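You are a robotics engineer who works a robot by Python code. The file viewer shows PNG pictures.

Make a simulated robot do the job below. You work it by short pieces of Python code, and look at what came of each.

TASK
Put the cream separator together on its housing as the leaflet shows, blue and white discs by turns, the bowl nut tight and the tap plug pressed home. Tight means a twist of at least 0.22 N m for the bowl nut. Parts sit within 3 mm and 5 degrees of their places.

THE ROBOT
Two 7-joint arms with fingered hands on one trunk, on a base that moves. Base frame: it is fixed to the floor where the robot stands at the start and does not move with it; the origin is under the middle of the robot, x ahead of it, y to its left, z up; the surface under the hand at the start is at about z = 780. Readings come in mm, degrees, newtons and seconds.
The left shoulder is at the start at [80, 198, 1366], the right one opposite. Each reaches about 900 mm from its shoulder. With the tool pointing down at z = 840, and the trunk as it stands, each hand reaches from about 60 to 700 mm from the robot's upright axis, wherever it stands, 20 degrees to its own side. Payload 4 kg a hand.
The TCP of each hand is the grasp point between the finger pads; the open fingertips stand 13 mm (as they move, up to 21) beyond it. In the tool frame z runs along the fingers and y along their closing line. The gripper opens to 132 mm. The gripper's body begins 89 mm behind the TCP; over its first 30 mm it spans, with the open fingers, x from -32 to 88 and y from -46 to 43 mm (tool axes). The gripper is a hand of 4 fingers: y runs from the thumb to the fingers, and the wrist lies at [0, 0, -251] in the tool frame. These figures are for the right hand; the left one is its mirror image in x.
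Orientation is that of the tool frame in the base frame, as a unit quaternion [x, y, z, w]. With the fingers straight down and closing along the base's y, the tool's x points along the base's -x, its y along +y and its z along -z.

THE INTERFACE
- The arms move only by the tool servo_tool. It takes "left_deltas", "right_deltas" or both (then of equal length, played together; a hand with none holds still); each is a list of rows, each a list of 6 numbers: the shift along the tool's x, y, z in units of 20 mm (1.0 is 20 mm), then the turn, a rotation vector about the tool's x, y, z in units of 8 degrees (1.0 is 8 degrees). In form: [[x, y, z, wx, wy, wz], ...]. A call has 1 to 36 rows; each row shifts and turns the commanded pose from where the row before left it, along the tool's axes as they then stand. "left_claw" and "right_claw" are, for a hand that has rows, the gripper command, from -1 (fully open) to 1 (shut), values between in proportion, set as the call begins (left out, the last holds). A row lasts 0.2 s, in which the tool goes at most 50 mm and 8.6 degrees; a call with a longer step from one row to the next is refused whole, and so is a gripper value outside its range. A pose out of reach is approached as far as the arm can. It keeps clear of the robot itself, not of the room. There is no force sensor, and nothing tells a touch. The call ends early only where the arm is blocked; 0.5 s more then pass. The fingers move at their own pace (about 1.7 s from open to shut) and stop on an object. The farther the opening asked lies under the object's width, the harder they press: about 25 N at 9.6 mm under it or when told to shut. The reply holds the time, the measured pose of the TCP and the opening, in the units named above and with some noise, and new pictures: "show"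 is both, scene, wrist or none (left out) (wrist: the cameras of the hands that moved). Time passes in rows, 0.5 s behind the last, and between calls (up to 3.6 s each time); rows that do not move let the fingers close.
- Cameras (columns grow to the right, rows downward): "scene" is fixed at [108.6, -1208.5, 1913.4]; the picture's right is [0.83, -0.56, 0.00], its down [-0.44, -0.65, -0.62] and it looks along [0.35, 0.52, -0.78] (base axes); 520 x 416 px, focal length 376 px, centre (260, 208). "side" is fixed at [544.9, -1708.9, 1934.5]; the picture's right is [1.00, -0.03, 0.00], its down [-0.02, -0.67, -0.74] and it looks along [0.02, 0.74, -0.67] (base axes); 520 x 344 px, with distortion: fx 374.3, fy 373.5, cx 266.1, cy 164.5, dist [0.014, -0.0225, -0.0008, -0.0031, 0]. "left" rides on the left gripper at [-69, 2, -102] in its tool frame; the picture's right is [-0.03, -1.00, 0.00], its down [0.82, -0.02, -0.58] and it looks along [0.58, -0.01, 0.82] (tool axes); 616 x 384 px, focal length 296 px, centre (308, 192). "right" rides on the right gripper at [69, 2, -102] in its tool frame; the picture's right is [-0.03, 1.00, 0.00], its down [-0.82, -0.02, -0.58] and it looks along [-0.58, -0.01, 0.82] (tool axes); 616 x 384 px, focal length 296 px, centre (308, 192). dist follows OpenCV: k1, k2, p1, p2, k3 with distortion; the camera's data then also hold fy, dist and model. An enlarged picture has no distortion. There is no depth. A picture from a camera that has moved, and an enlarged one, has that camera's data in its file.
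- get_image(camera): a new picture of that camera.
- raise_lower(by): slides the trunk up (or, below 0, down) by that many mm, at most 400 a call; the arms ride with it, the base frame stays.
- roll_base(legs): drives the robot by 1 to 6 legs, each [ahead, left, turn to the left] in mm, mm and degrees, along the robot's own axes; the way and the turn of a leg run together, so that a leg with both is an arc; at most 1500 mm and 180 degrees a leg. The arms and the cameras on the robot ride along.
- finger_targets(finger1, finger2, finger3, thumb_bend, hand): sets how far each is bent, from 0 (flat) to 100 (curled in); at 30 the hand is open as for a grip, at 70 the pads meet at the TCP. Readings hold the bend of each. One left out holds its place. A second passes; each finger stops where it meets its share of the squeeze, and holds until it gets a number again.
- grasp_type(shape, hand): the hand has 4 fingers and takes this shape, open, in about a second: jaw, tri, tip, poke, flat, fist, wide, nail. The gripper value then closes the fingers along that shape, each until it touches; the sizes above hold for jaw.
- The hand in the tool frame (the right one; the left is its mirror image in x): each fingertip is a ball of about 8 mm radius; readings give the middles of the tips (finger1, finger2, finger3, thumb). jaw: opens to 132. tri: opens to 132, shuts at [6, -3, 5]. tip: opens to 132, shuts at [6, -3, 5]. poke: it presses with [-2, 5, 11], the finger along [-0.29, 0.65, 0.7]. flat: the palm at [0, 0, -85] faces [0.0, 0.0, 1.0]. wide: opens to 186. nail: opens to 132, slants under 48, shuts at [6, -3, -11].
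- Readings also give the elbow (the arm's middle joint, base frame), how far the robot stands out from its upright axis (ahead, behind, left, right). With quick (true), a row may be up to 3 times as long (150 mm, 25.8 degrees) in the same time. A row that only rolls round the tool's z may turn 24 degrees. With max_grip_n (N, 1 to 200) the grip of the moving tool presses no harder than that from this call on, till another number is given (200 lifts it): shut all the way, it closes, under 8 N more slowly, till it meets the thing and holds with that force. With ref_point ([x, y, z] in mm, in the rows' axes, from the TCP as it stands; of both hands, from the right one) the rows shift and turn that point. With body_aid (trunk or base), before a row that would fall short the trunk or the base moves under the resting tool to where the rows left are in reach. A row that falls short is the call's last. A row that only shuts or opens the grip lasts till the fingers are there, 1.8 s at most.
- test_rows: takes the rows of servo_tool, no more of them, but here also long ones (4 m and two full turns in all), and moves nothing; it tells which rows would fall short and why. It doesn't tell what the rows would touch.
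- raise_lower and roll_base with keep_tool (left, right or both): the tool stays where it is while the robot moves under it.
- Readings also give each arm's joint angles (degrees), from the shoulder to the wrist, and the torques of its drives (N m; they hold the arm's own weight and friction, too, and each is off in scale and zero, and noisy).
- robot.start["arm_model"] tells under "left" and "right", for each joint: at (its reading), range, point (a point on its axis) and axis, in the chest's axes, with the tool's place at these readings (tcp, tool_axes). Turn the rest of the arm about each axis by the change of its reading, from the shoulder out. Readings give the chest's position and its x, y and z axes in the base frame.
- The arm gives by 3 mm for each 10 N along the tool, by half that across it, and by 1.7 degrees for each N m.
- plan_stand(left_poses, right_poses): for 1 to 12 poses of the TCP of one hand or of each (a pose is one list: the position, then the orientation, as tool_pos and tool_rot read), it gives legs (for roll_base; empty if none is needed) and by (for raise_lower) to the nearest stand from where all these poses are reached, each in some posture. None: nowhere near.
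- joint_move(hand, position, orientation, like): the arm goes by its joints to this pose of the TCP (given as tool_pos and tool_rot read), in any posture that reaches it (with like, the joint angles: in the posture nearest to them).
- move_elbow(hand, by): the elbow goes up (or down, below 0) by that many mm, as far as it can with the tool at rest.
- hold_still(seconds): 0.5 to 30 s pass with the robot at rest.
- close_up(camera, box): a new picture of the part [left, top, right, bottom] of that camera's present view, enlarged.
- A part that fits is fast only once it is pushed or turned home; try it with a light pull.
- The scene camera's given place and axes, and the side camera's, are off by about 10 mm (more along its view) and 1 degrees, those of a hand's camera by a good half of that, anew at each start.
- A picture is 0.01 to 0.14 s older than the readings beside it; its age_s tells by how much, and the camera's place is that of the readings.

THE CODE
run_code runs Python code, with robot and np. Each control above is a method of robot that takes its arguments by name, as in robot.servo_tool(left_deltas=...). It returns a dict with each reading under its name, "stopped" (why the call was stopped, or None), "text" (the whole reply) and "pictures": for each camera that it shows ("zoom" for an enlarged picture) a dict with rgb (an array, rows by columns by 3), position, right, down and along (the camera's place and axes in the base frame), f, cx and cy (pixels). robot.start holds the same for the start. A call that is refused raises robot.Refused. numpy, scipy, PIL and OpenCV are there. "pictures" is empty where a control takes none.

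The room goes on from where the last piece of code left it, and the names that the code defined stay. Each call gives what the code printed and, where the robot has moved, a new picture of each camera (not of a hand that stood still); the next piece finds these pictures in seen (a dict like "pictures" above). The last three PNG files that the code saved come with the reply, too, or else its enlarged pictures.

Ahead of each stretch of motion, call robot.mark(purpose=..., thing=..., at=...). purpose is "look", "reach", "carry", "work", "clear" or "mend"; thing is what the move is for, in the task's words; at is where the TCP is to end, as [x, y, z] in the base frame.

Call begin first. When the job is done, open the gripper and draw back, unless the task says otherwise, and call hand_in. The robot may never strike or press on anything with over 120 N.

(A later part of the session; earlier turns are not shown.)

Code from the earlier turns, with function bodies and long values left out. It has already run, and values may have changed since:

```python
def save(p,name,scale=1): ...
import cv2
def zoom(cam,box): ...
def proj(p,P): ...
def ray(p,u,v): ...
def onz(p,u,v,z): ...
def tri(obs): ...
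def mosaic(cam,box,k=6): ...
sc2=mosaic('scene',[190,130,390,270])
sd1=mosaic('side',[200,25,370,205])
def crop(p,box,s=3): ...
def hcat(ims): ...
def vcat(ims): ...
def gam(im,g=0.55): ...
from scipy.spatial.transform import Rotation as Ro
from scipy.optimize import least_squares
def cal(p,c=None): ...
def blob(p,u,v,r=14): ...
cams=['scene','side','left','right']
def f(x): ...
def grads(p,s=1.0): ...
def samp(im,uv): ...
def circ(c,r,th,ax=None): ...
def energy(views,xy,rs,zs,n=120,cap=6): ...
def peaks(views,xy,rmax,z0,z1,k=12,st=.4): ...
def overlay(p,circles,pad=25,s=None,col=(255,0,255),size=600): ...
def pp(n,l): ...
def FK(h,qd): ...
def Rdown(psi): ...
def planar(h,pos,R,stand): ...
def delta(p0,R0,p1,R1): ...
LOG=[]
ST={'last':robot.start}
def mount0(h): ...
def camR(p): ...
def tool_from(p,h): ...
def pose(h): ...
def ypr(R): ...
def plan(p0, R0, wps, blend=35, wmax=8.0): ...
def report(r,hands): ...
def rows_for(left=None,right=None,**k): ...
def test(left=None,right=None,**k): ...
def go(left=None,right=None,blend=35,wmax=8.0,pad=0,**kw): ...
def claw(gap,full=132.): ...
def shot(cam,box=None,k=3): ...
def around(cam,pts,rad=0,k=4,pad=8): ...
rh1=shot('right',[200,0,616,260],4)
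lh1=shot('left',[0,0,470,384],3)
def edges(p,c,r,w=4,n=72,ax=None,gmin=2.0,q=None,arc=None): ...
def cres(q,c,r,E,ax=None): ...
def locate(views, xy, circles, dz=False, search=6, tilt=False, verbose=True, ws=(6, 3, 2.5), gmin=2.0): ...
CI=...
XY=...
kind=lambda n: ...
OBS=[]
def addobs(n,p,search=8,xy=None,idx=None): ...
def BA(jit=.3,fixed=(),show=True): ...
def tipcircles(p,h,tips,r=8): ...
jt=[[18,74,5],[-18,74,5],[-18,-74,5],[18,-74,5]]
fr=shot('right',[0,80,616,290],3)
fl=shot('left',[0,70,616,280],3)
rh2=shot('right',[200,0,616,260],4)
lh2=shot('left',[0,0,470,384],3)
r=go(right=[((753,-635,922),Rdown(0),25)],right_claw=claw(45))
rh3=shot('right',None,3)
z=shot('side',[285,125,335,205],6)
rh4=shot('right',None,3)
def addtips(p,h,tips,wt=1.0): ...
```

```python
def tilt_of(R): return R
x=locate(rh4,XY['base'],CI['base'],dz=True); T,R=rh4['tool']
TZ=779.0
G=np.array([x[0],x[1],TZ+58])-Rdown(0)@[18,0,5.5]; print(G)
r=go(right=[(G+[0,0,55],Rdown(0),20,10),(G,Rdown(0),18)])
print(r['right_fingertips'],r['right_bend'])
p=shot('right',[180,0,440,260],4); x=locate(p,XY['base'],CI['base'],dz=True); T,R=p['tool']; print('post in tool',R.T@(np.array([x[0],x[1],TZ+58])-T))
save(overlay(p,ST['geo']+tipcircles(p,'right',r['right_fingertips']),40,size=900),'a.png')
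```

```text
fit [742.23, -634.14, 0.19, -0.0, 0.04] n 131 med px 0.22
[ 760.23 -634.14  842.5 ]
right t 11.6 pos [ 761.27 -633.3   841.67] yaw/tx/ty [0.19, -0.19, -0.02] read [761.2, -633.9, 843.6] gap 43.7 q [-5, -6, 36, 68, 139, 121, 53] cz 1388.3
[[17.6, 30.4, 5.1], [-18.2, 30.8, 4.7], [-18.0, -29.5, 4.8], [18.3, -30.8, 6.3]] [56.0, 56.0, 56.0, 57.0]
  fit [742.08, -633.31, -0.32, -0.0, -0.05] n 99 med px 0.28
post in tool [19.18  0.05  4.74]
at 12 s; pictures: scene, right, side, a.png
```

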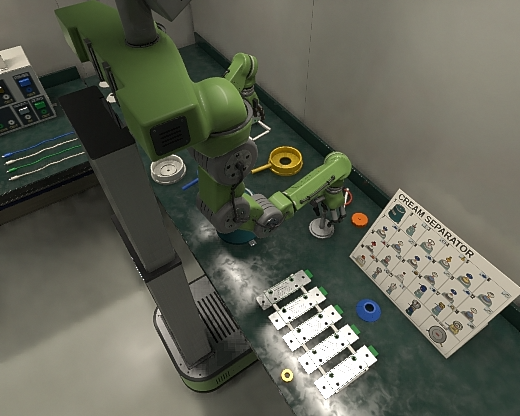

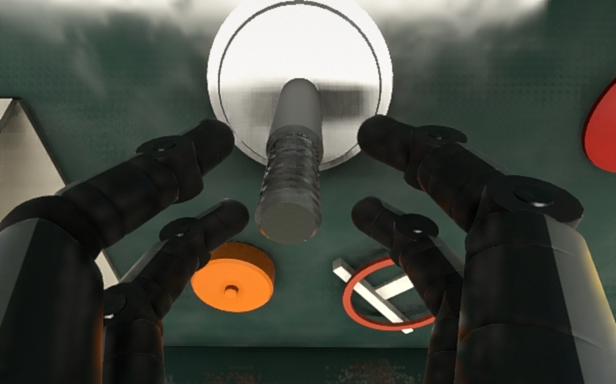

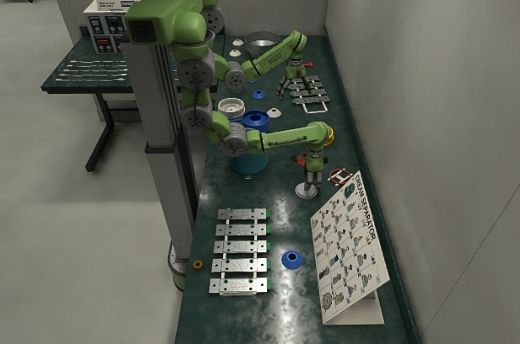

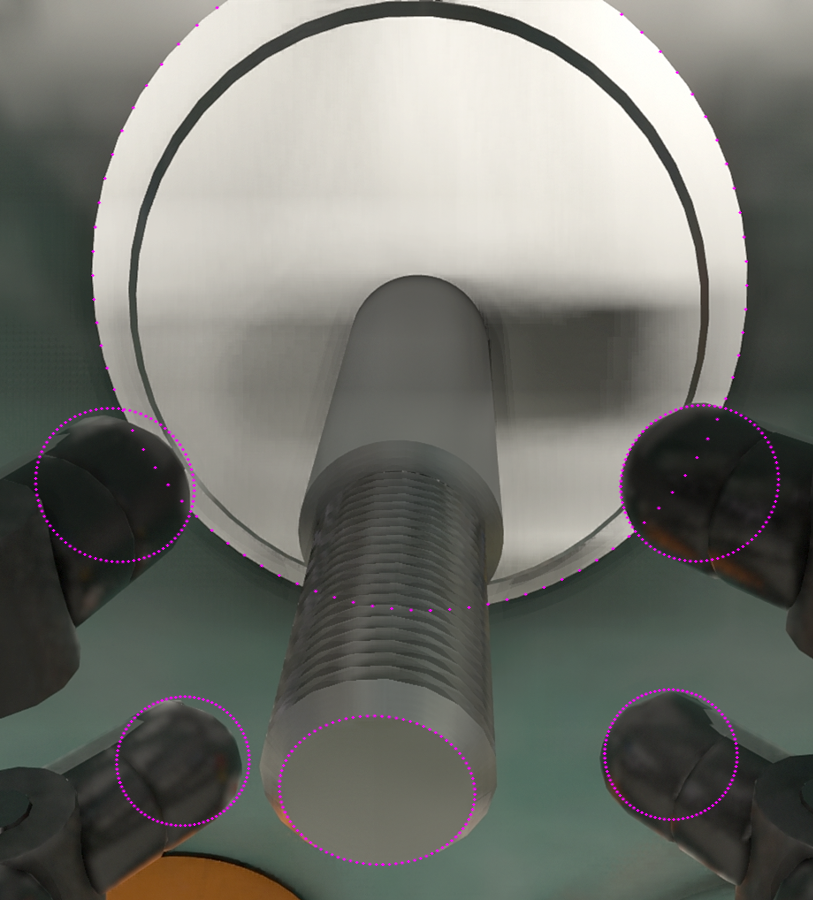

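```python
Z=[0.]*6
def grip(h,val,shift=(0,0,0),n=1,**kw):
    rows=[[s/20. for s in shift]+[0.,0.,0.]] if any(shift) else []
    r=robot.servo_tool(**{h+'_deltas':rows+[Z]*n,h+'_claw':val},**kw); report(r,[h]); print('  tips',r[h+'_fingertips'],r[h+'_bend']); return r
r=grip('right',1.0,shift=(1.4,0,0),n=3)
p=shot('right',[180,0,440,260],4); x=locate(p,XY['base'],CI['base'],dz=True,tilt=True); T,R=p['tool']; print('post in tool',R.T@(np.array([x[0],x[1],TZ+58])-T))
save(overlay(p,ST['geo']+tipcircles(p,'right',r['right_fingertips']),40,size=700),'a.png')
```

```text
right t 12.9 pos [ 759.51 -636.72  842.6 ] yaw/tx/ty [0.18, -0.17, -0.02] read [760.5, -634.0, 842.8] gap 11.6 q [-5, -7, 36, 69, 139, 121, 53] cz 1388.4
  tips [[17.8, 17.0, 6.0], [-17.9, 14.6, 5.8], [-17.6, -15.3, 5.9], [18.2, -15.8, 6.3]] [64.0, 66.0, 66.0, 67.0]
  fit [741.76, -635.57, 0.64, 0.07, -0.02] n 100 med px 0.25
post in tool [17.73  1.21  5.65]
at 13 s; pictures: scene, right, side, a.png
```

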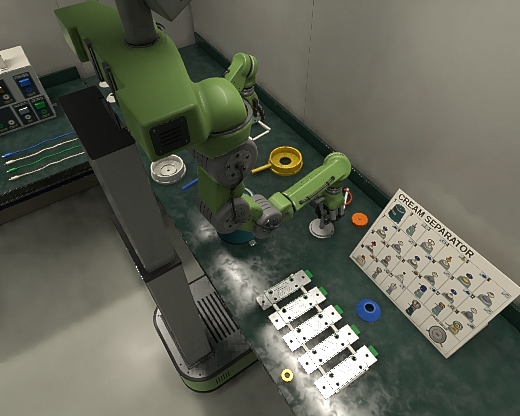

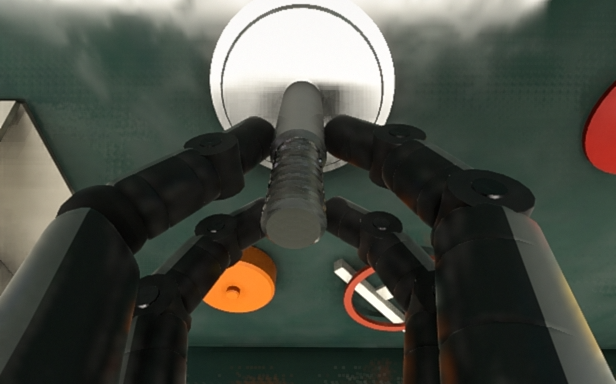

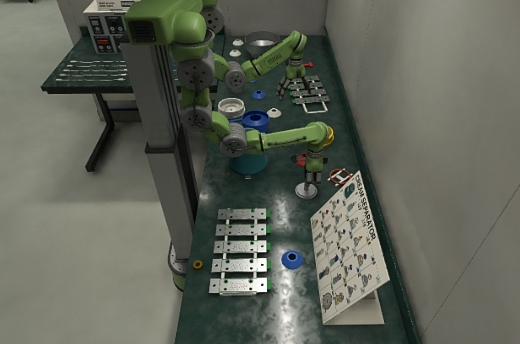

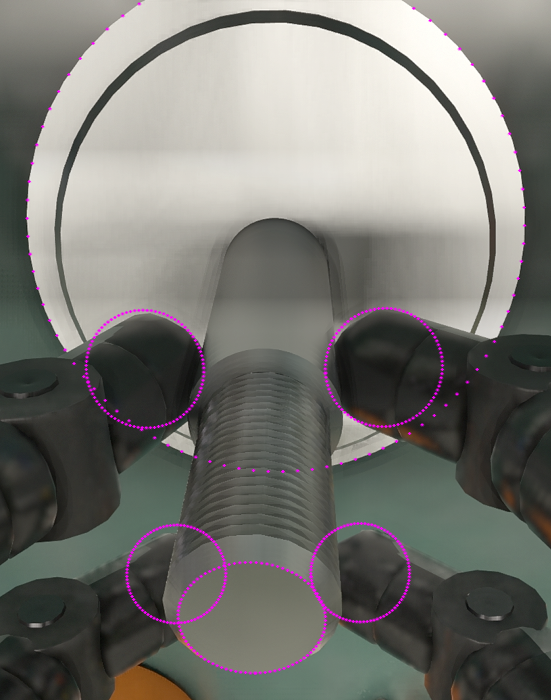

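```python
HX=XY['housing'].copy()
T,R=pose('right')
hov=np.array([HX[0]+17.8,HX[1]-1.0,1018])
W=[(T+[0,0,60],Rdown(0),25,30),((640,-540,1018),Rdown(0),35,60),(hov,Rdown(0),30)]
if test(right=W):
    robot.mark(purpose='carry',thing='bowl base',at=[float(hov[0]),float(hov[1]),987.])
    r=go(right=W)
```

```text
14 rows: every row is in reach
right t 16.2 pos [ 516.06 -437.62 1018.  ] yaw/tx/ty [0.18, 0.65, -0.13] read [516.9, -436.9, 1019.4] gap 7.3 q [-57, -51, 82, 87, 104, 165, 71] cz 1387.8
at 16 s; pictures: scene, right, side
```

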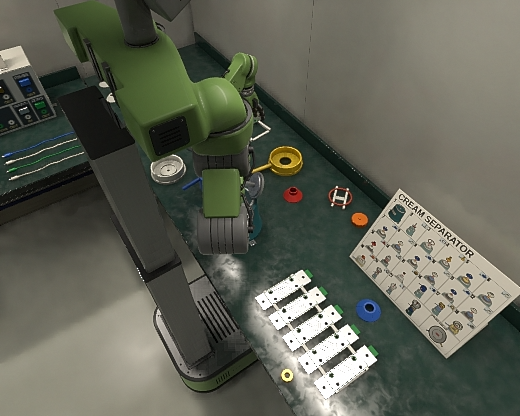

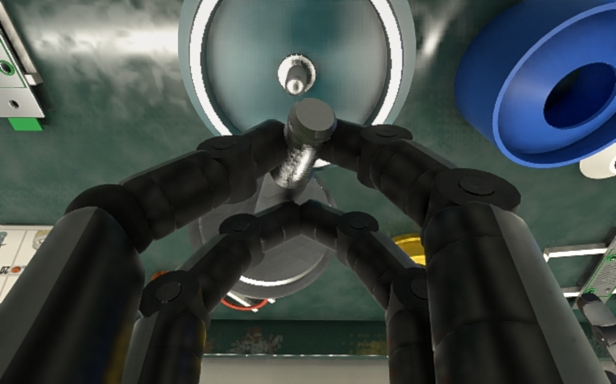

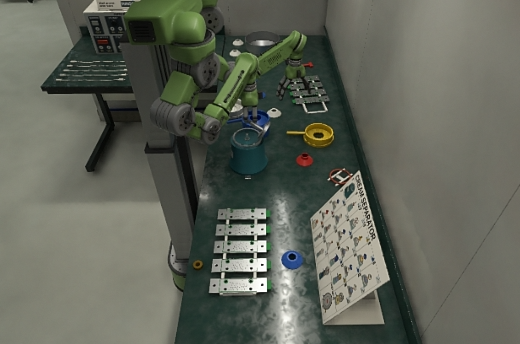

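```python
print(r['right_fingertips'],r['right_bend'],r['right_joint torques'])
p=shot('right',[150,0,450,330],3); s1=shot('side',[222,85,285,160],6); s2=shot('scene',[215,150,285,230],6)
save(gam(p['rgb'],.7),'a.png'); save(gam(hcat([cv2.resize(s1['rgb'],None,fx=2,fy=2,interpolation=cv2.INTER_CUBIC),cv2.resize(s2['rgb'],None,fx=2,fy=2,interpolation=cv2.INTER_CUBIC)]),.7),'b.png')
pl=shot('left',[0,0,308,384],3); save(gam(pl['rgb'],.7),'c.png',.7)
```

```text
[[18.2, 11.7, 4.2], [-18.0, 4.8, 2.6], [-18.8, -4.3, 2.7], [18.5, -7.6, 3.4]] [68.0, 72.0, 72.0, 68.0] [-0.56, 3.6, 9.94, 6.55, 0.58, 0.54, 0.06]
at 16 s; pictures: a.png, b.png, c.png
```

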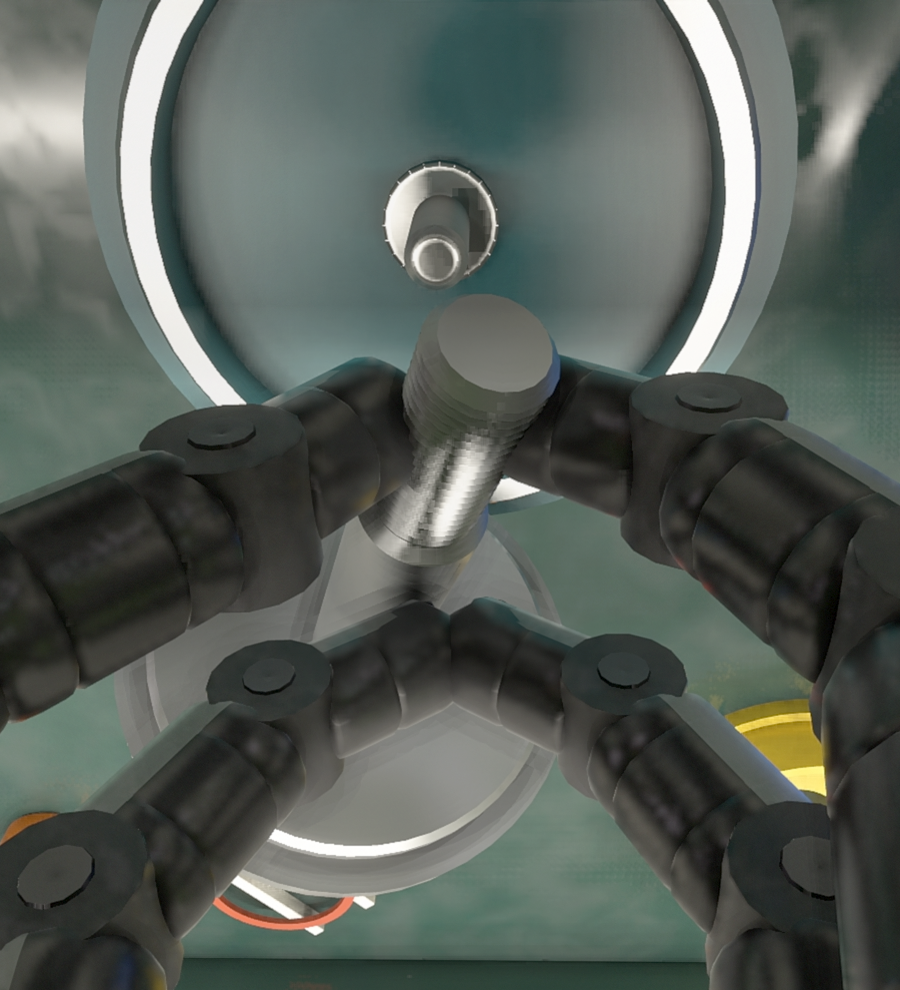

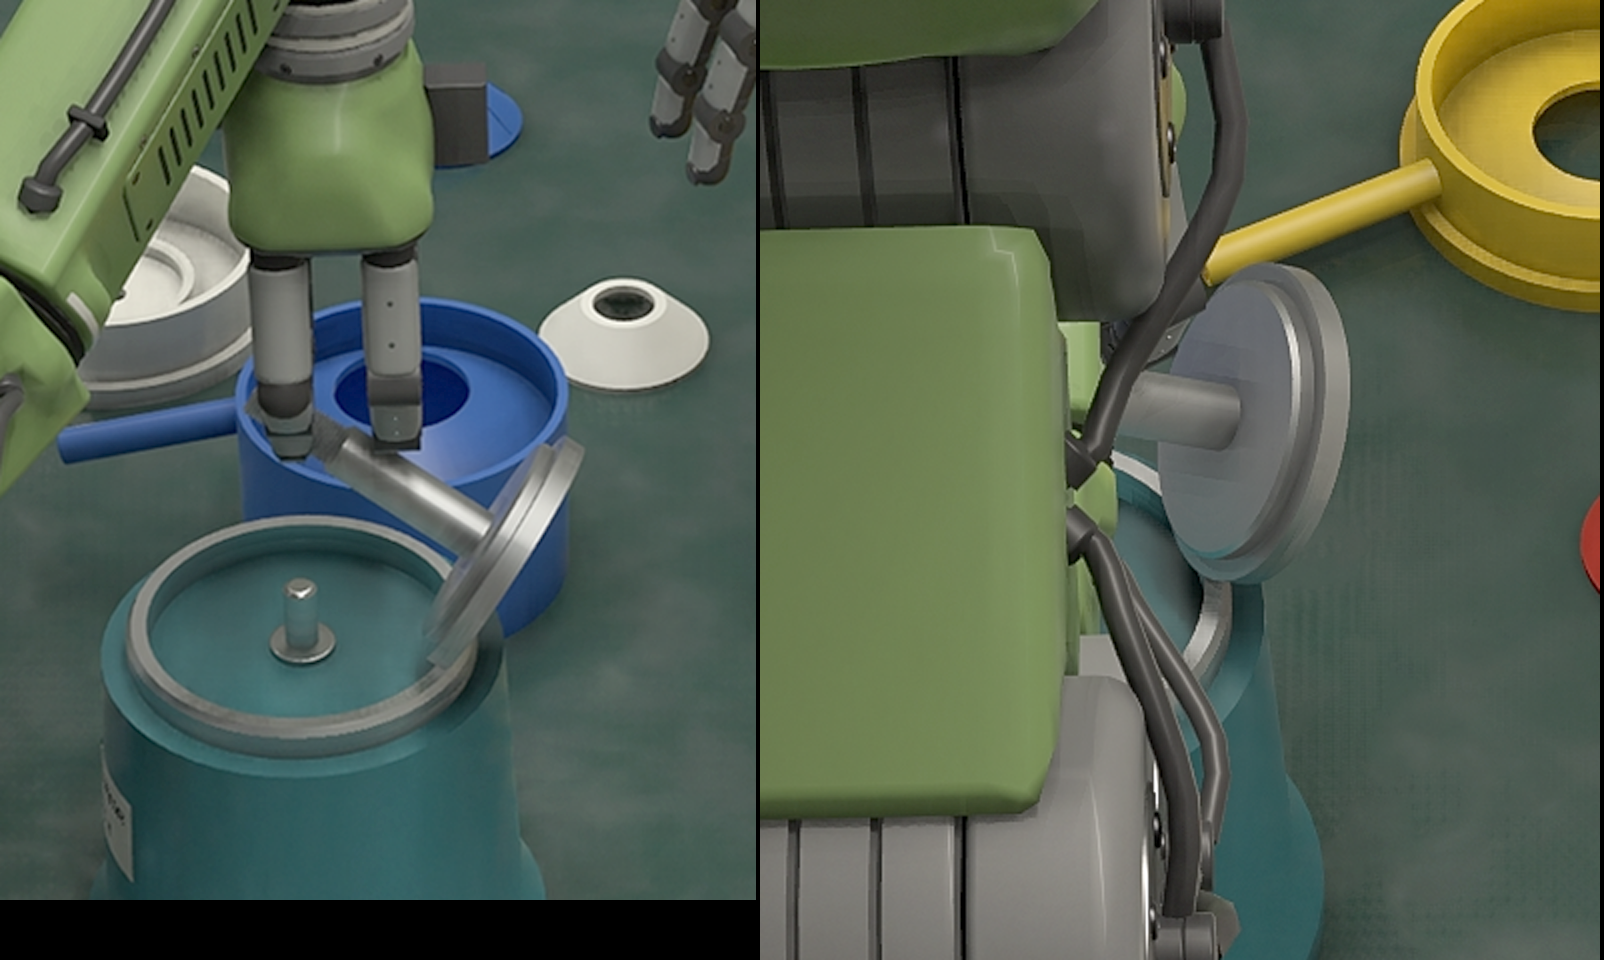

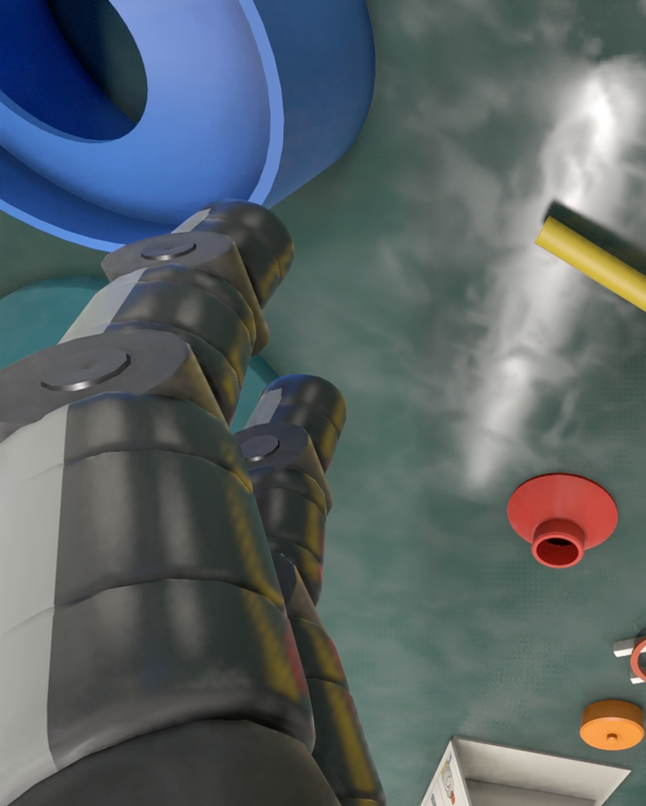

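```python
def axframe(a):
    a=np.array(a,float); a/=np.linalg.norm(a); u=np.cross([0,1,0],a); u/=np.linalg.norm(u); return np.stack([u,np.cross(a,u),a],1)
def fitpose(views,o,a,circles,ws=(12,8,5,3),gmin=1.0,prior=.03,verbose=True):
    # circles: (r, height along the axis a from o)
    views=views if isinstance(views,list) else [views]; qs=[cal(p) for p in views]; A0=axframe(a); x=np.zeros(5); o=np.array(o,float)
    def geo(x):
        A=A0@Ro.from_rotvec(np.radians([x[3],x[4],0])).as_matrix(); return [(o+x[:3]+A[:,2]*h,r,A) for r,h in circles]
    for w in ws:
        O=[(q,j,edges(p,c,r,w,ax=A,q=q,gmin=gmin)) for p,q in zip(views,qs) for j,(c,r,A) in enumerate(geo(x))]; O=[t for t in O if len(t[2])>4]
        def f(x):
            G=geo(x); return np.concatenate([cres(q,G[j][0],G[j][1],E,G[j][2]) for q,j,E in O]+[x*prior])
        s=least_squares(f,x,loss='cauchy',f_scale=max(.7,w/5)); x=s.x
    G=geo(x); ST['geo']=[(*c,r,A) for c,r,A in G]; a=G[0][2][:,2]
    if verbose: print('  origin',o+x[:3],'axis lean deg',np.degrees(np.arcsin(a[:2])),'n',len(s.fun),'med',round(float(np.median(abs(s.fun))),2))
    return o+x[:3],a
pp('base',peaks([rh2,lh2,rh4,sd1,sc2],XY['base'],50,777,892,14,.3))
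top,e1=tri([(cal(p),496,343),(cal(s1),256/2,406/2)]); root,e2=tri([(cal(s1),478/2,535/2),(cal(s2),468/2,413/2)])
print(top,e1,root,e2,np.linalg.norm(top-root))
a=(top-root)/np.linalg.norm(top-root)
BASEC=[(46.2,7.8),(38.4,12.8),(6.3,108.1)]
o,a=fitpose([p,s1,s2],top-108.1*a,a,BASEC,ws=(20,12,8,5,3))
save(hcat([overlay(v,ST['geo'],30,size=520) for v in (p,s1,s2)]),'a.png')
th=np.linspace(0,6.283,200); E=circ(o,46.2,th,axframe(a)); rr=np.hypot(*(E[:,:2]-HX).T); i=np.argmin(E[:,2]); print('lowest',E[i],rr[i])
m=E[:,2]<945; print(np.c_[E[m],rr[m]][::4])
print('housing',locate(p,HX,CI['housing'],dz=True))
```

```text
base [(46.1, 787.2, 0.65), (39.2, 793.8, 0.54), (40.4, 791.4, 0.52), (38.9, 791.1, 0.5), (40.4, 787.5, 0.47), (5.9, 887.1, 0.47), (44.3, 792.0, 0.34), (42.5, 782.7, 0.3), (45.8, 793.8, 0.3), (8.6, 791.7, 0.29), (46.7, 779.7, 0.27), (43.7, 795.9, 0.27), (9.2, 849.9, 0.27), (44.9, 777.0, 0.24)]
[ 486.12 -430.77 1020.11] [np.float64(0.3576277510863221), np.float64(0.3576277510863561)] [ 562.46 -459.89  983.8 ] [np.float64(0.5991222345102268), np.float64(0.5991222345103329)] 89.40917292347375
  origin [ 573.72 -460.69  972.46] axis lean deg [-55.81  16.15] n 307 med 0.76
lowest [ 552.49 -453.02  932.15] 55.91427637684539
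[[ 569.39 -424.26  944.38   73.06]
 [ 566.2  -427.74  940.96   69.24]
 [ 563.13 -431.75  938.04   65.59]
 [ 560.23 -436.22  935.67   62.27]
 [ 557.54 -441.07  933.89   59.47]
 [ 555.11 -446.24  932.72   57.36]
 [ 552.98 -451.64  932.18   56.09]
 [ 551.17 -457.19  932.29   55.76]
 [ 549.73 -462.79  933.03   56.39]
 [ 548.67 -468.35  934.41   57.92]
 [ 548.01 -473.8   936.38   60.2 ]
 [ 547.76 -479.03  938.94   63.08]
 [ 547.92 -483.98  942.03   66.36]]
  fit [498.48, -440.85, -0.58, -0.0, -0.0] n 67 med px 0.03
housing [ 498.48 -440.85   -0.58   -0.     -0.  ]
at 16 s; pictures: a.png
```

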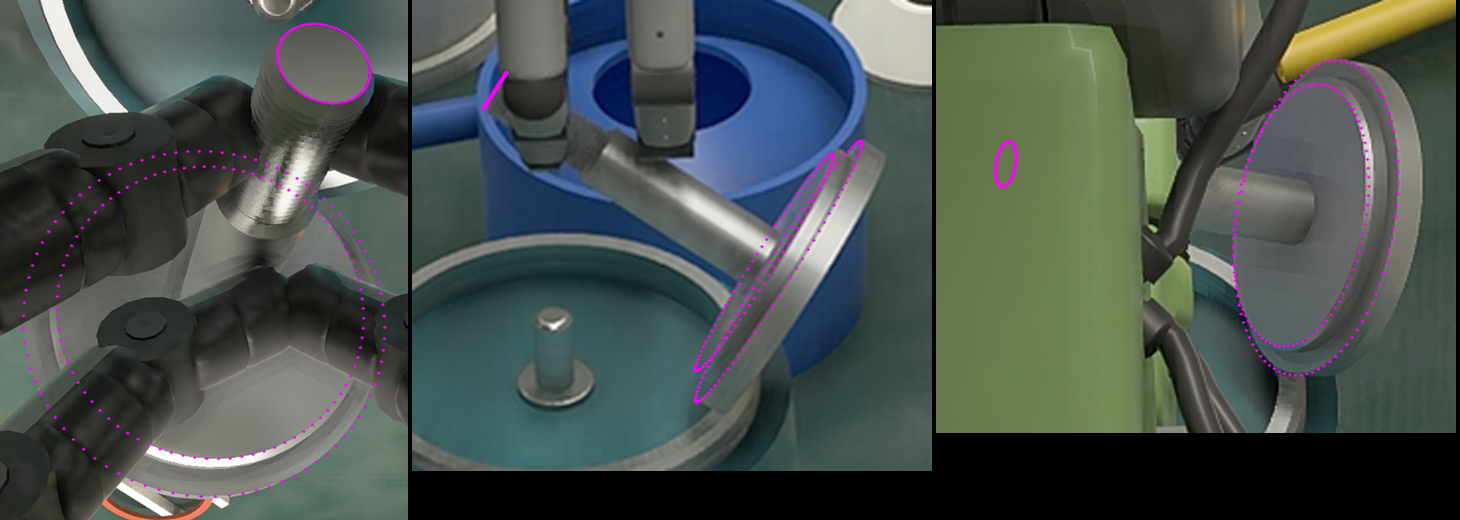

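```python
C0=np.array([552.5,-453,932.2]); u0=np.array([.951,-.309,0]); T,R=pose('right')
def arc(a): return C0+102.6*(np.sin(np.radians(a))*u0+np.cos(np.radians(a))*np.array([0,0,1]))
off=T-arc(-34.1); print(off)
W=[(arc(a)+off,Rdown(0),8,5) for a in (-26,-18,-10)]
robot.mark(purpose='mend',thing='bowl base',at=[float(v) for v in arc(27)+off])
if test(right=W): r=go(right=W,pad=1)
print(r['right_fingertips'],r['right_bend'],r['right_joint torques'])
p=shot('right',[150,0,450,330],3); s1=shot('side',[232,85,295,160],6)
save(gam(hcat([p['rgb'],cv2.resize(s1['rgb'],None,fx=2,fy=2,interpolation=cv2.INTER_CUBIC)]),.7),'a.png',.8)
```

```text
[18.27 -2.4   0.84]
6 rows: every row is in reach
right t 17.8 pos [ 552.58 -449.92 1034.97] yaw/tx/ty [0.22, -0.52, 0.35] read [553.0, -450.7, 1036.2] gap 6.9 q [-48, -52, 90, 79, 106, 165, 63] cz 1387.7
[[18.1, 11.1, 3.7], [-18.0, 4.8, 2.6], [-18.8, -4.3, 2.7], [19.3, -8.7, 4.2]] [69.0, 72.0, 72.0, 68.0] [0.06, 3.34, 10.77, 6.61, 0.0, -0.12, 0.03]
at 18 s; pictures: scene, right, side, a.png
```

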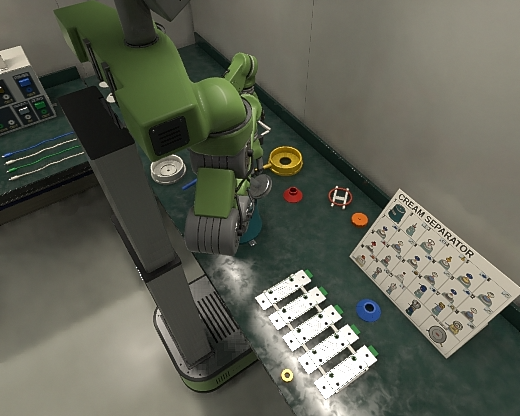

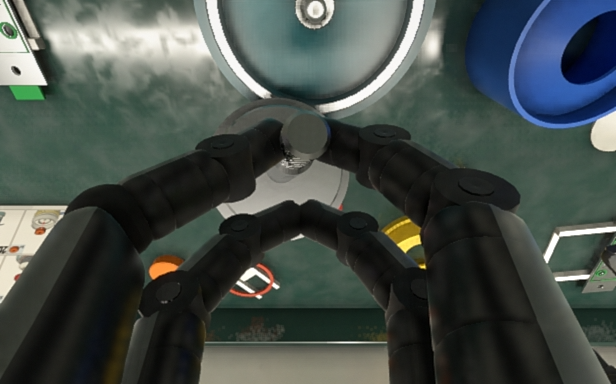

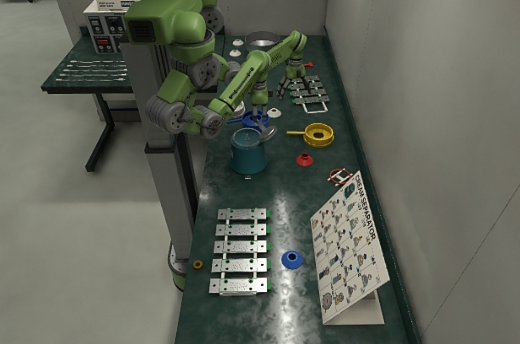

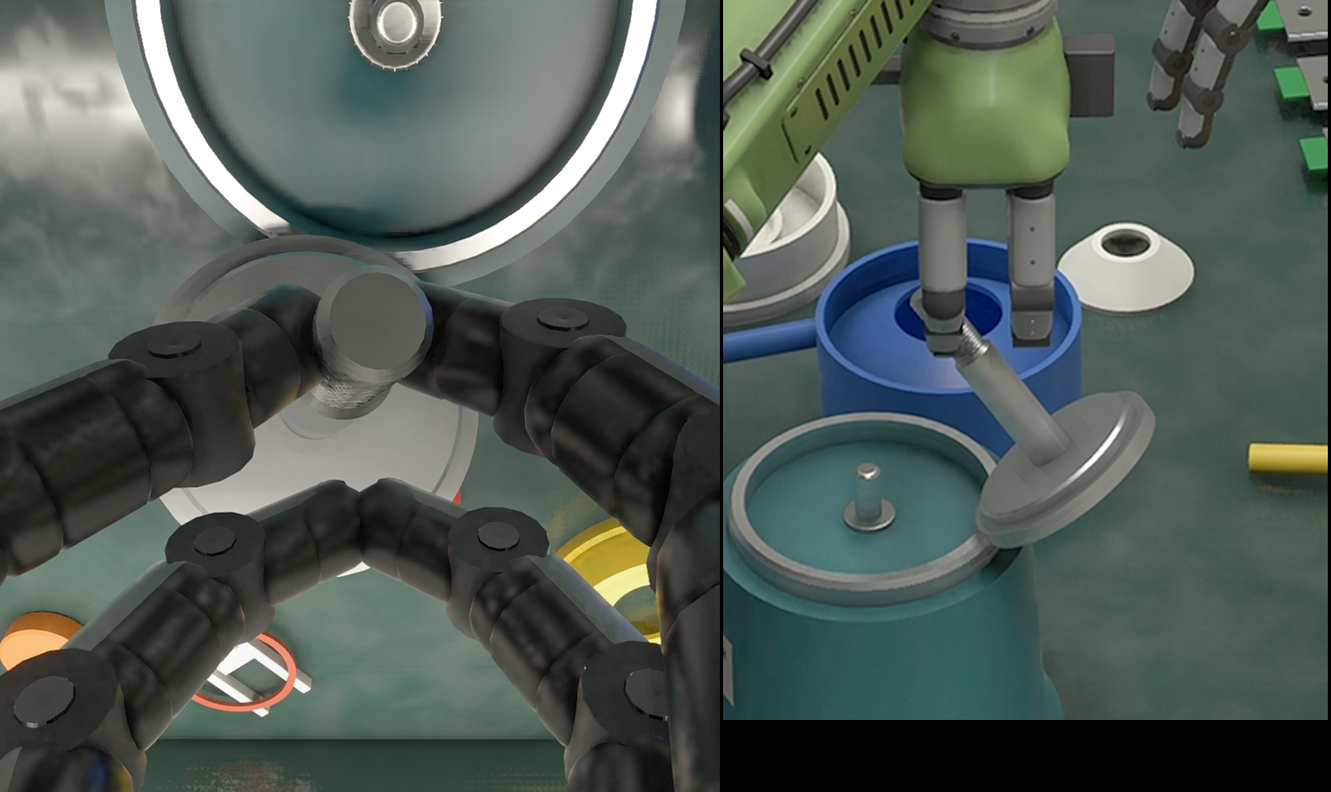

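```python
s2=shot('scene',[225,150,295,230],6)
top,e1=tri([(cal(p),374/.8,322/.8),(cal(s1),(921/.8-904)/2,298/.8/2)]); root,e2=tri([(cal(p),322/.8,408/.8),(cal(s1),(1050/.8-904)/2,450/.8/2)])
a=(top-root)/np.linalg.norm(top-root); print(top,root,e1,e2)
o,a=fitpose([p,s1,s2],top-108.1*a,a,BASEC,ws=(20,12,8,5,3))
save(hcat([overlay(v,ST['geo'],30,size=420) for v in (p,s1,s2)]),'a.png')
E=circ(o,46.2,th,axframe(a)); rr=np.hypot(*(E[:,:2]-HX).T); i=np.argmin(E[:,2]); print('lowest',E[i],rr[i])
T,R=p['tool']; ot=R.T@(o-T); at=R.T@a; s_=np.linalg.lstsq(at[[0,2]][:,None],np.array([18.5,4])-ot[[0,2]],rcond=None)[0][0]; print('pinch at',s_,ot+s_*at)
```

```text
[ 526.1  -446.41 1044.48] [ 580.43 -461.59  972.38] [np.float64(0.8487281863670519), np.float64(0.8487281863668685)] [np.float64(0.8685109459708356), np.float64(0.8685109459709233)]
  origin [ 587.75 -464.96  960.09] axis lean deg [-34.86  10.32] n 322 med 0.66
lowest [ 552.33 -454.3   932.42] 56.05818245918032
pinch at 90.49960609712296 [16.52  1.22  2.56]
at 18 s; pictures: a.png
```

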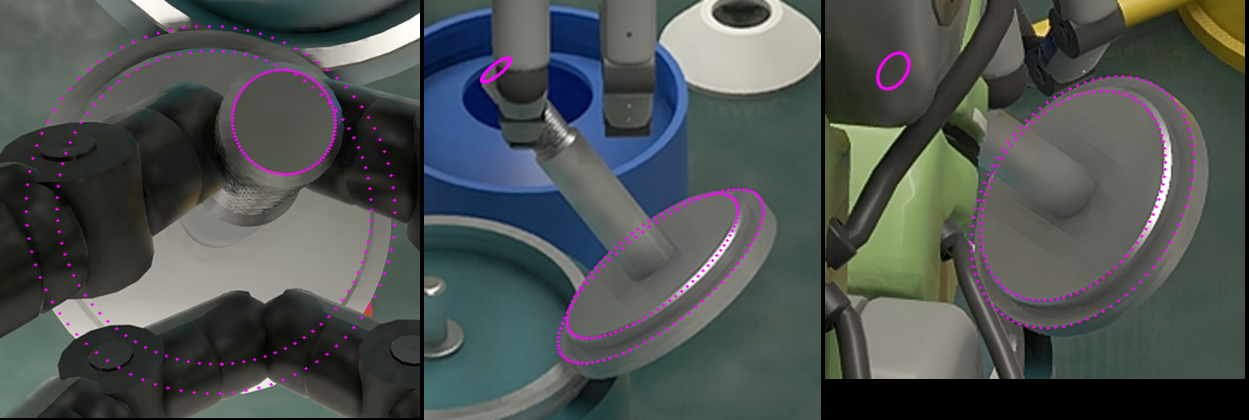

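```python
T,R=pose('right'); C0=np.array([552.3,-454.3,932.4]); u0=np.array([.958,-.287,0]); off=T-arc(-9.7); print(off)
W=[(arc(a)+off,Rdown(0),9,5) for a in (-1,8,17,26.5)]
if test(right=W): r=go(right=W,pad=1)
print(r['right_fingertips'],r['right_bend'],r['right_joint torques'])
p=shot('right',[150,0,450,330],3); s1=shot('side',[240,85,303,160],6); s2=shot('scene',[235,150,305,230],6)
o,a=fitpose([p,s1,s2],C0+46.2*u0,[0,0,1],BASEC,ws=(25,15,8,5,3))
T,R=p['tool']; ot=R.T@(o-T); at=R.T@a; s_=np.linalg.lstsq(at[[0,2]][:,None],np.array([18.5,4])-ot[[0,2]],rcond=None)[0][0]; print('pinch at',s_,ot+s_*at)
save(hcat([overlay(v,ST['geo'],60,size=520) for v in (p,s1,s2)]),'a.png')
```

```text
[16.84 -0.58  1.43]
8 rows: every row is in reach
right t 20.2 pos [ 613.32 -469.64 1025.65] yaw/tx/ty [-0.36, -0.38, 0.05] read [614.1, -468.5, 1027.1] gap 6.8 q [-38, -42, 87, 72, 108, 161, 56] cz 1387.4
[[18.7, 10.5, 2.9], [-18.0, 4.8, 2.6], [-18.8, -4.3, 2.7], [19.4, -10.2, 4.3]] [70.0, 72.0, 72.0, 68.0] [-1.07, 6.38, 12.41, 7.0, 0.05, 0.05, 0.11]
  origin [ 595.18 -470.48  932.04] axis lean deg [1.66 0.76] n 343 med 0.35
pinch at 89.69252102624547 [15.5   0.24  4.07]
at 20 s; pictures: scene, right, side, a.png
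```

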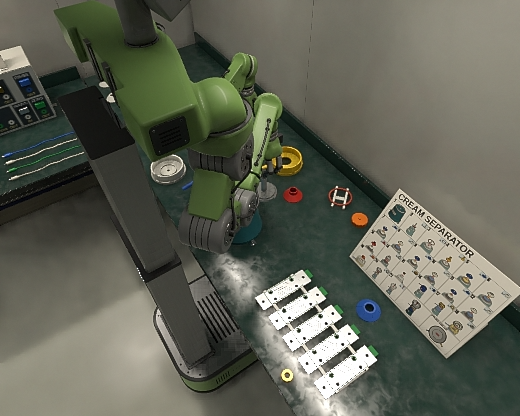

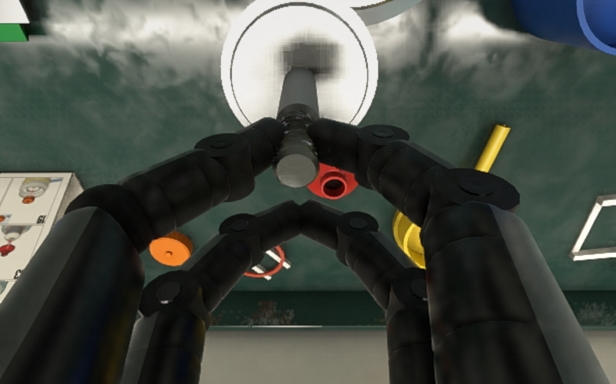

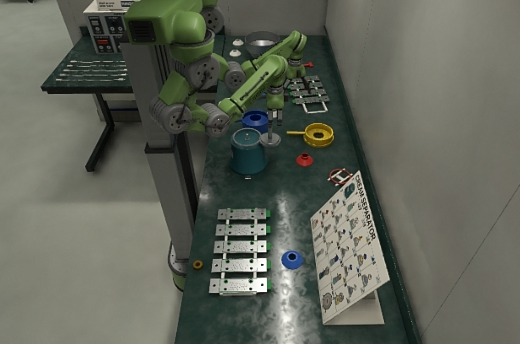

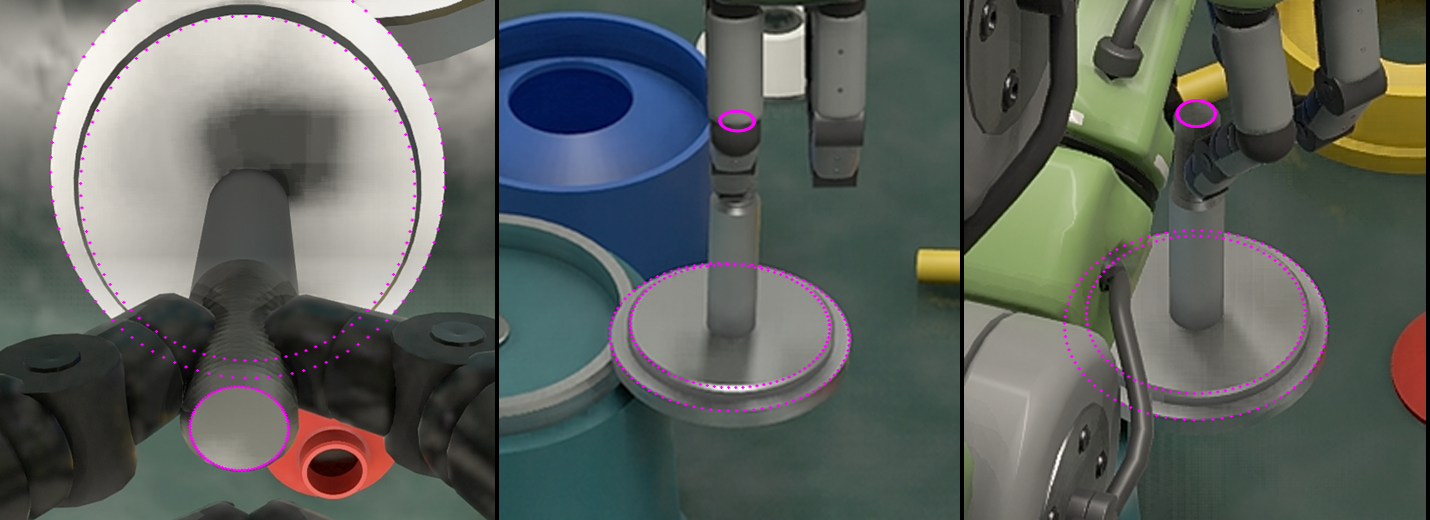

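```python
robot.mark(purpose='carry',thing='bowl base',at=[514.,-440.,1016.])
r=robot.raise_lower(by=25); report(r,['right']); print(r['right_fingertips'],r['right_joint torques'])
BASEC=[(46.2,7.9),(38.9,12.6),(6.3,108.1)]
def held(views,o,a,circles,**k):
    o,a=fitpose(views,o,a,circles,**k); T,R=views[0]['tool']; ot=R.T@(o-T); at=R.T@a; print('  in tool',ot,'axis',np.degrees(np.arcsin(at[:2]))); return ot,at
p=shot('right',[150,0,450,330],3); s1=shot('side',[240,80,303,155],6); T,R=p['tool']
ot,at=held([p,s1],T+R@ot,R@at,BASEC,ws=(20,12,8,5,3))
s_=np.linalg.lstsq(at[[0,2]][:,None],np.array([18.5,4])-ot[[0,2]],rcond=None)[0][0]; print('pinch at',s_,ot+s_*at)
```

```text
right t 21.2 pos [ 613.91 -469.22 1049.13] yaw/tx/ty [-0.38, 0.02, -0.26] read [615.3, -469.4, 1050.5] gap 6.7 q [-38, -44, 90, 70, 112, 157, 60] cz 1410.6
[[18.7, 10.5, 2.9], [-18.0, 4.8, 2.6], [-18.8, -4.3, 2.7], [18.9, -8.6, 4.0]] [-0.3, 5.66, 13.79, 7.57, 0.08, 0.31, 0.0]
  origin [ 596.95 -470.48  958.03] axis lean deg [-0.41  1.55] n 142 med 0.86
  in tool [16.98 -0.96 91.1 ] axis [0.4  1.29]
pinch at 87.12815600756565 [17.59  1.    3.99]
at 21 s; pictures: scene, right, left, side, 371_zoom.png, 373_zoom.png, 374_zoom.png
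```

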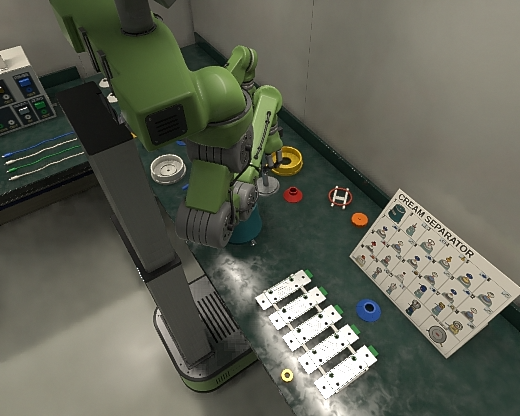

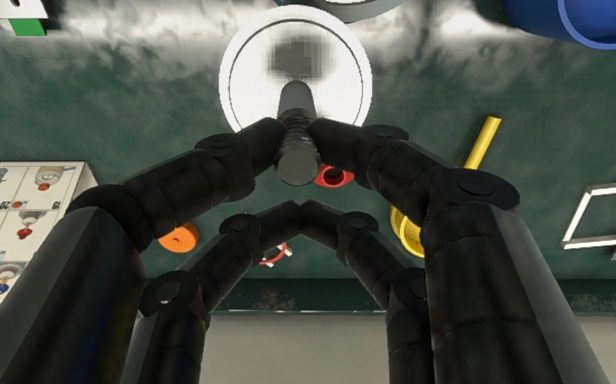

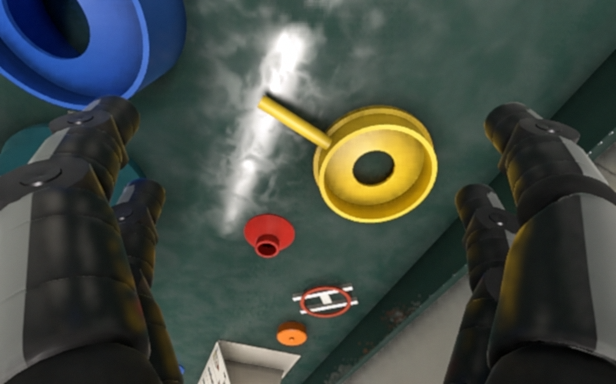

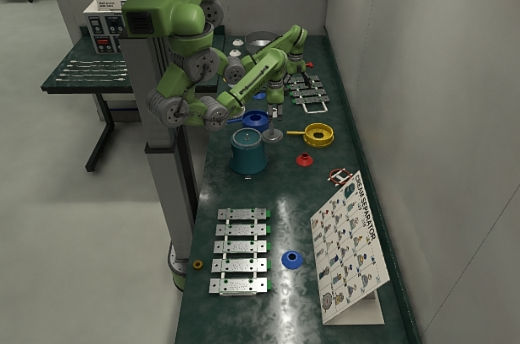

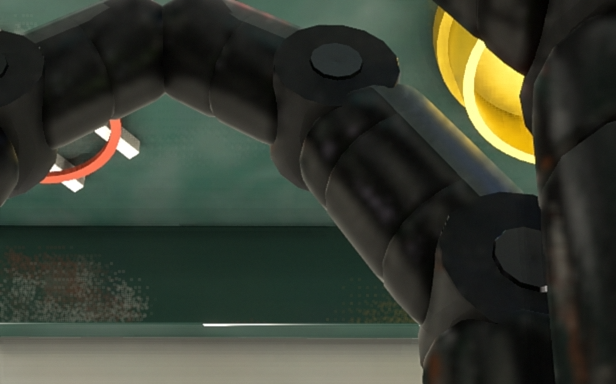

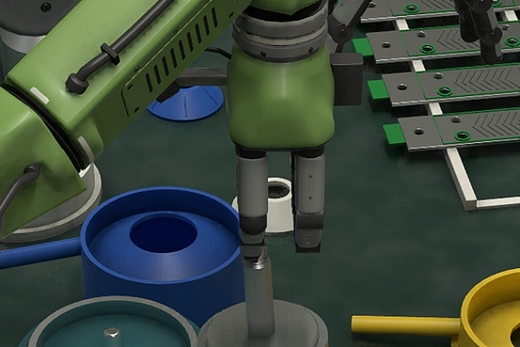

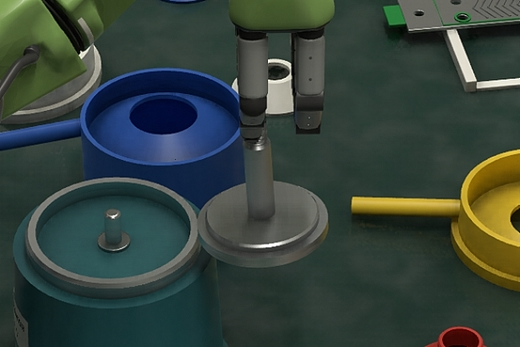

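```python
T,R=pose('right'); hov=np.array([HX[0]+17.0,HX[1]+.9,T[2]-2])
W=[(hov,Rdown(0),14)]
if test(right=W): r=go(right=W,pad=2)
p=shot('right',[170,0,430,220],4); s1=shot('side',[222,85,285,160],6); T,R=p['tool']
ot,at=held([p],T+R@ot,R@at,BASEC,ws=(20,12,8,5,3)); g1=ST['geo']
x=locate(p,HX,CI['housing']+[(72.6,919)],dz=True); print('housing in tool',R.T@(np.array([x[0],x[1],946.5+x[2]])-T))
save(hcat([overlay(p,g1+ST['geo'],30,size=800),overlay(s1,g1+ST['geo'],30,size=600)]),'a.png')
```

```text
8 rows: every row is in reach
right t 23.2 pos [ 514.16 -440.94 1047.8 ] yaw/tx/ty [0.07, 0.09, 0.1] read [513.8, -441.5, 1048.8] gap 7.2 q [-56, -54, 87, 85, 107, 163, 72] cz 1410.0
  origin [ 497.25 -441.35  955.08] axis lean deg [0.48 1.14] n 93 med 0.75
  in tool [17.05 -0.55 92.69] axis [-0.57  1.24]
  fit [497.19, -441.14, 0.26, -0.0, 0.0] n 71 med px 0.23
housing in tool [ 17.12  -0.35 101.02]
at 23 s; pictures: scene, right, side, a.png
```

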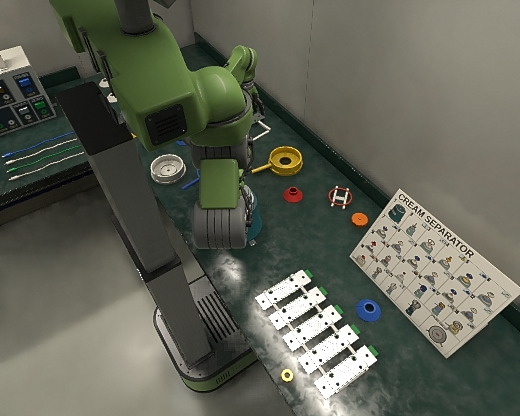

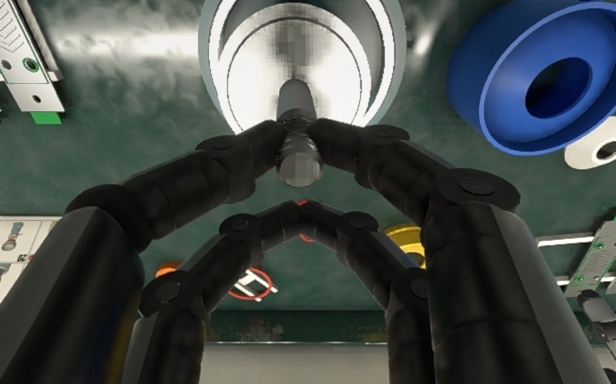

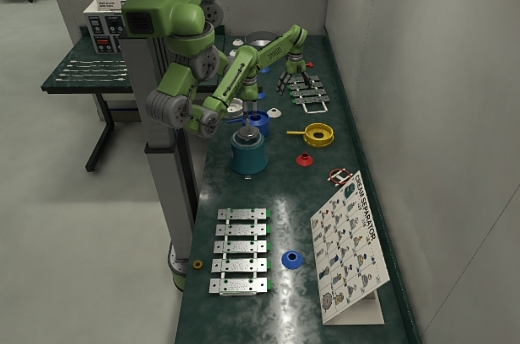

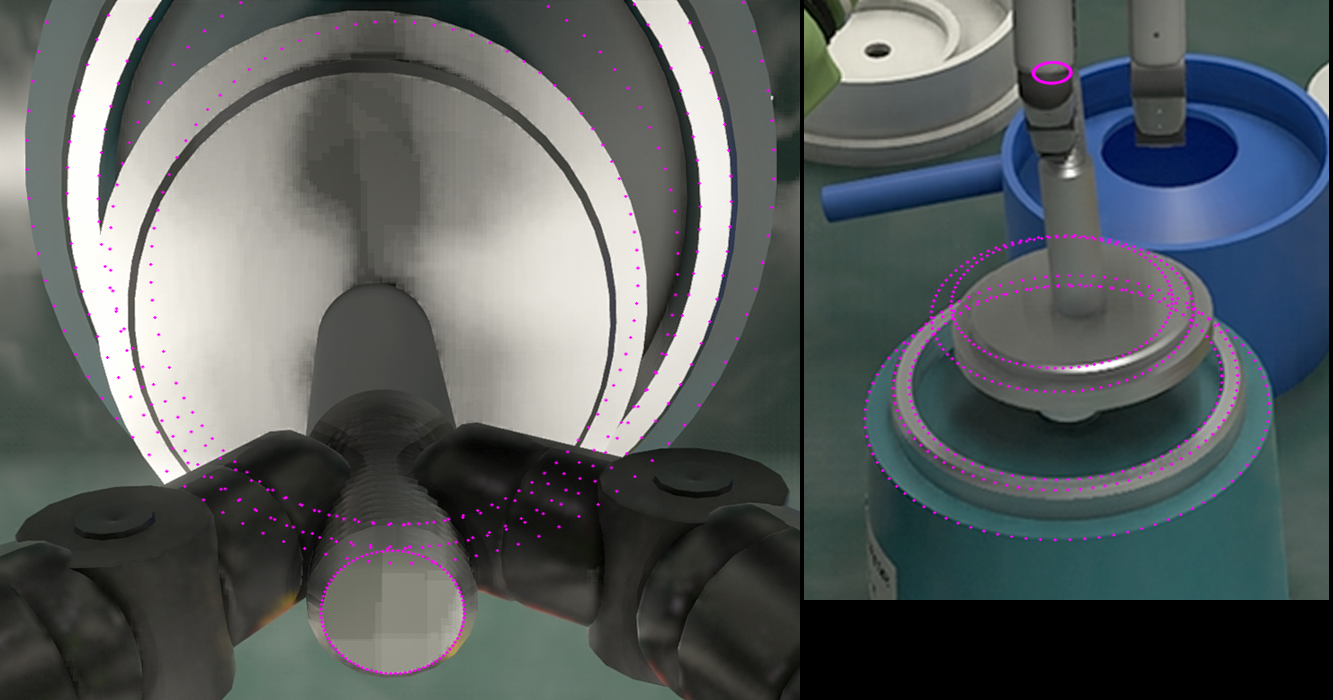

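```python
def bestfit(views,o,a,circles,piv,leans=(-6,-3,0,3,6),dzs=(0,),ws=(10,6,4,3)):
    # tries several starts (leans about the pivot at height piv on the axis) and keeps the one with most edge support
    best=None; o=np.array(o,float); a=np.array(a,float); pv=o+piv*a
    for lx in leans:
      for ly in leans[1:-1] if len(leans)>3 else leans:
        for dz in dzs:
            a1=Ro.from_rotvec(np.radians([-ly,lx,0])).apply(a)
            try: o2,a2=fitpose(views,pv-(piv-dz)*a1,a1,circles,ws=ws,verbose=False)
            except Exception as e: continue
            sc=0
            for v in views:
                q=cal(v)
                for g in ST['geo']:
                    E=edges(v,g[:3],g[3],3,ax=g[4],q=q,gmin=1.)
                    if len(E): sc+=np.exp(-(cres(q,g[:3],g[3],E,g[4])/1.0)**2).sum()
            if best is None or sc>best[0]: best=(sc,o2,a2,ST['geo'])
    ST['geo']=best[3]; print('  score',round(best[0]),'origin',best[1],'lean',np.degrees(np.arcsin(best[2][:2]))); return best[1],best[2]
o,a=bestfit([p,s1],T+R@ot,R@at,BASEC,88,dzs=(0,4))
print(p['tool'][0]); save(hcat([overlay(p,ST['geo'],30,size=600),overlay(s1,ST['geo'],30,size=600)]),'a.png')
o,a=bestfit([p],T+R@ot,R@at,BASEC,88,dzs=(0,4))
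for c in ('right','side'): print(robot.get_image(camera=c)['pictures'][c]['age_s'])
```

```text
score 121 origin [ 504.5  -443.92  953.98] lean [-2.99  2.49]
[ 514.16 -440.94 1047.8 ]
  score 48 origin [ 501.53 -441.5   954.14] lean [-1.49  1.21]
0.039
0.036
at 23 s; pictures: a.png
```

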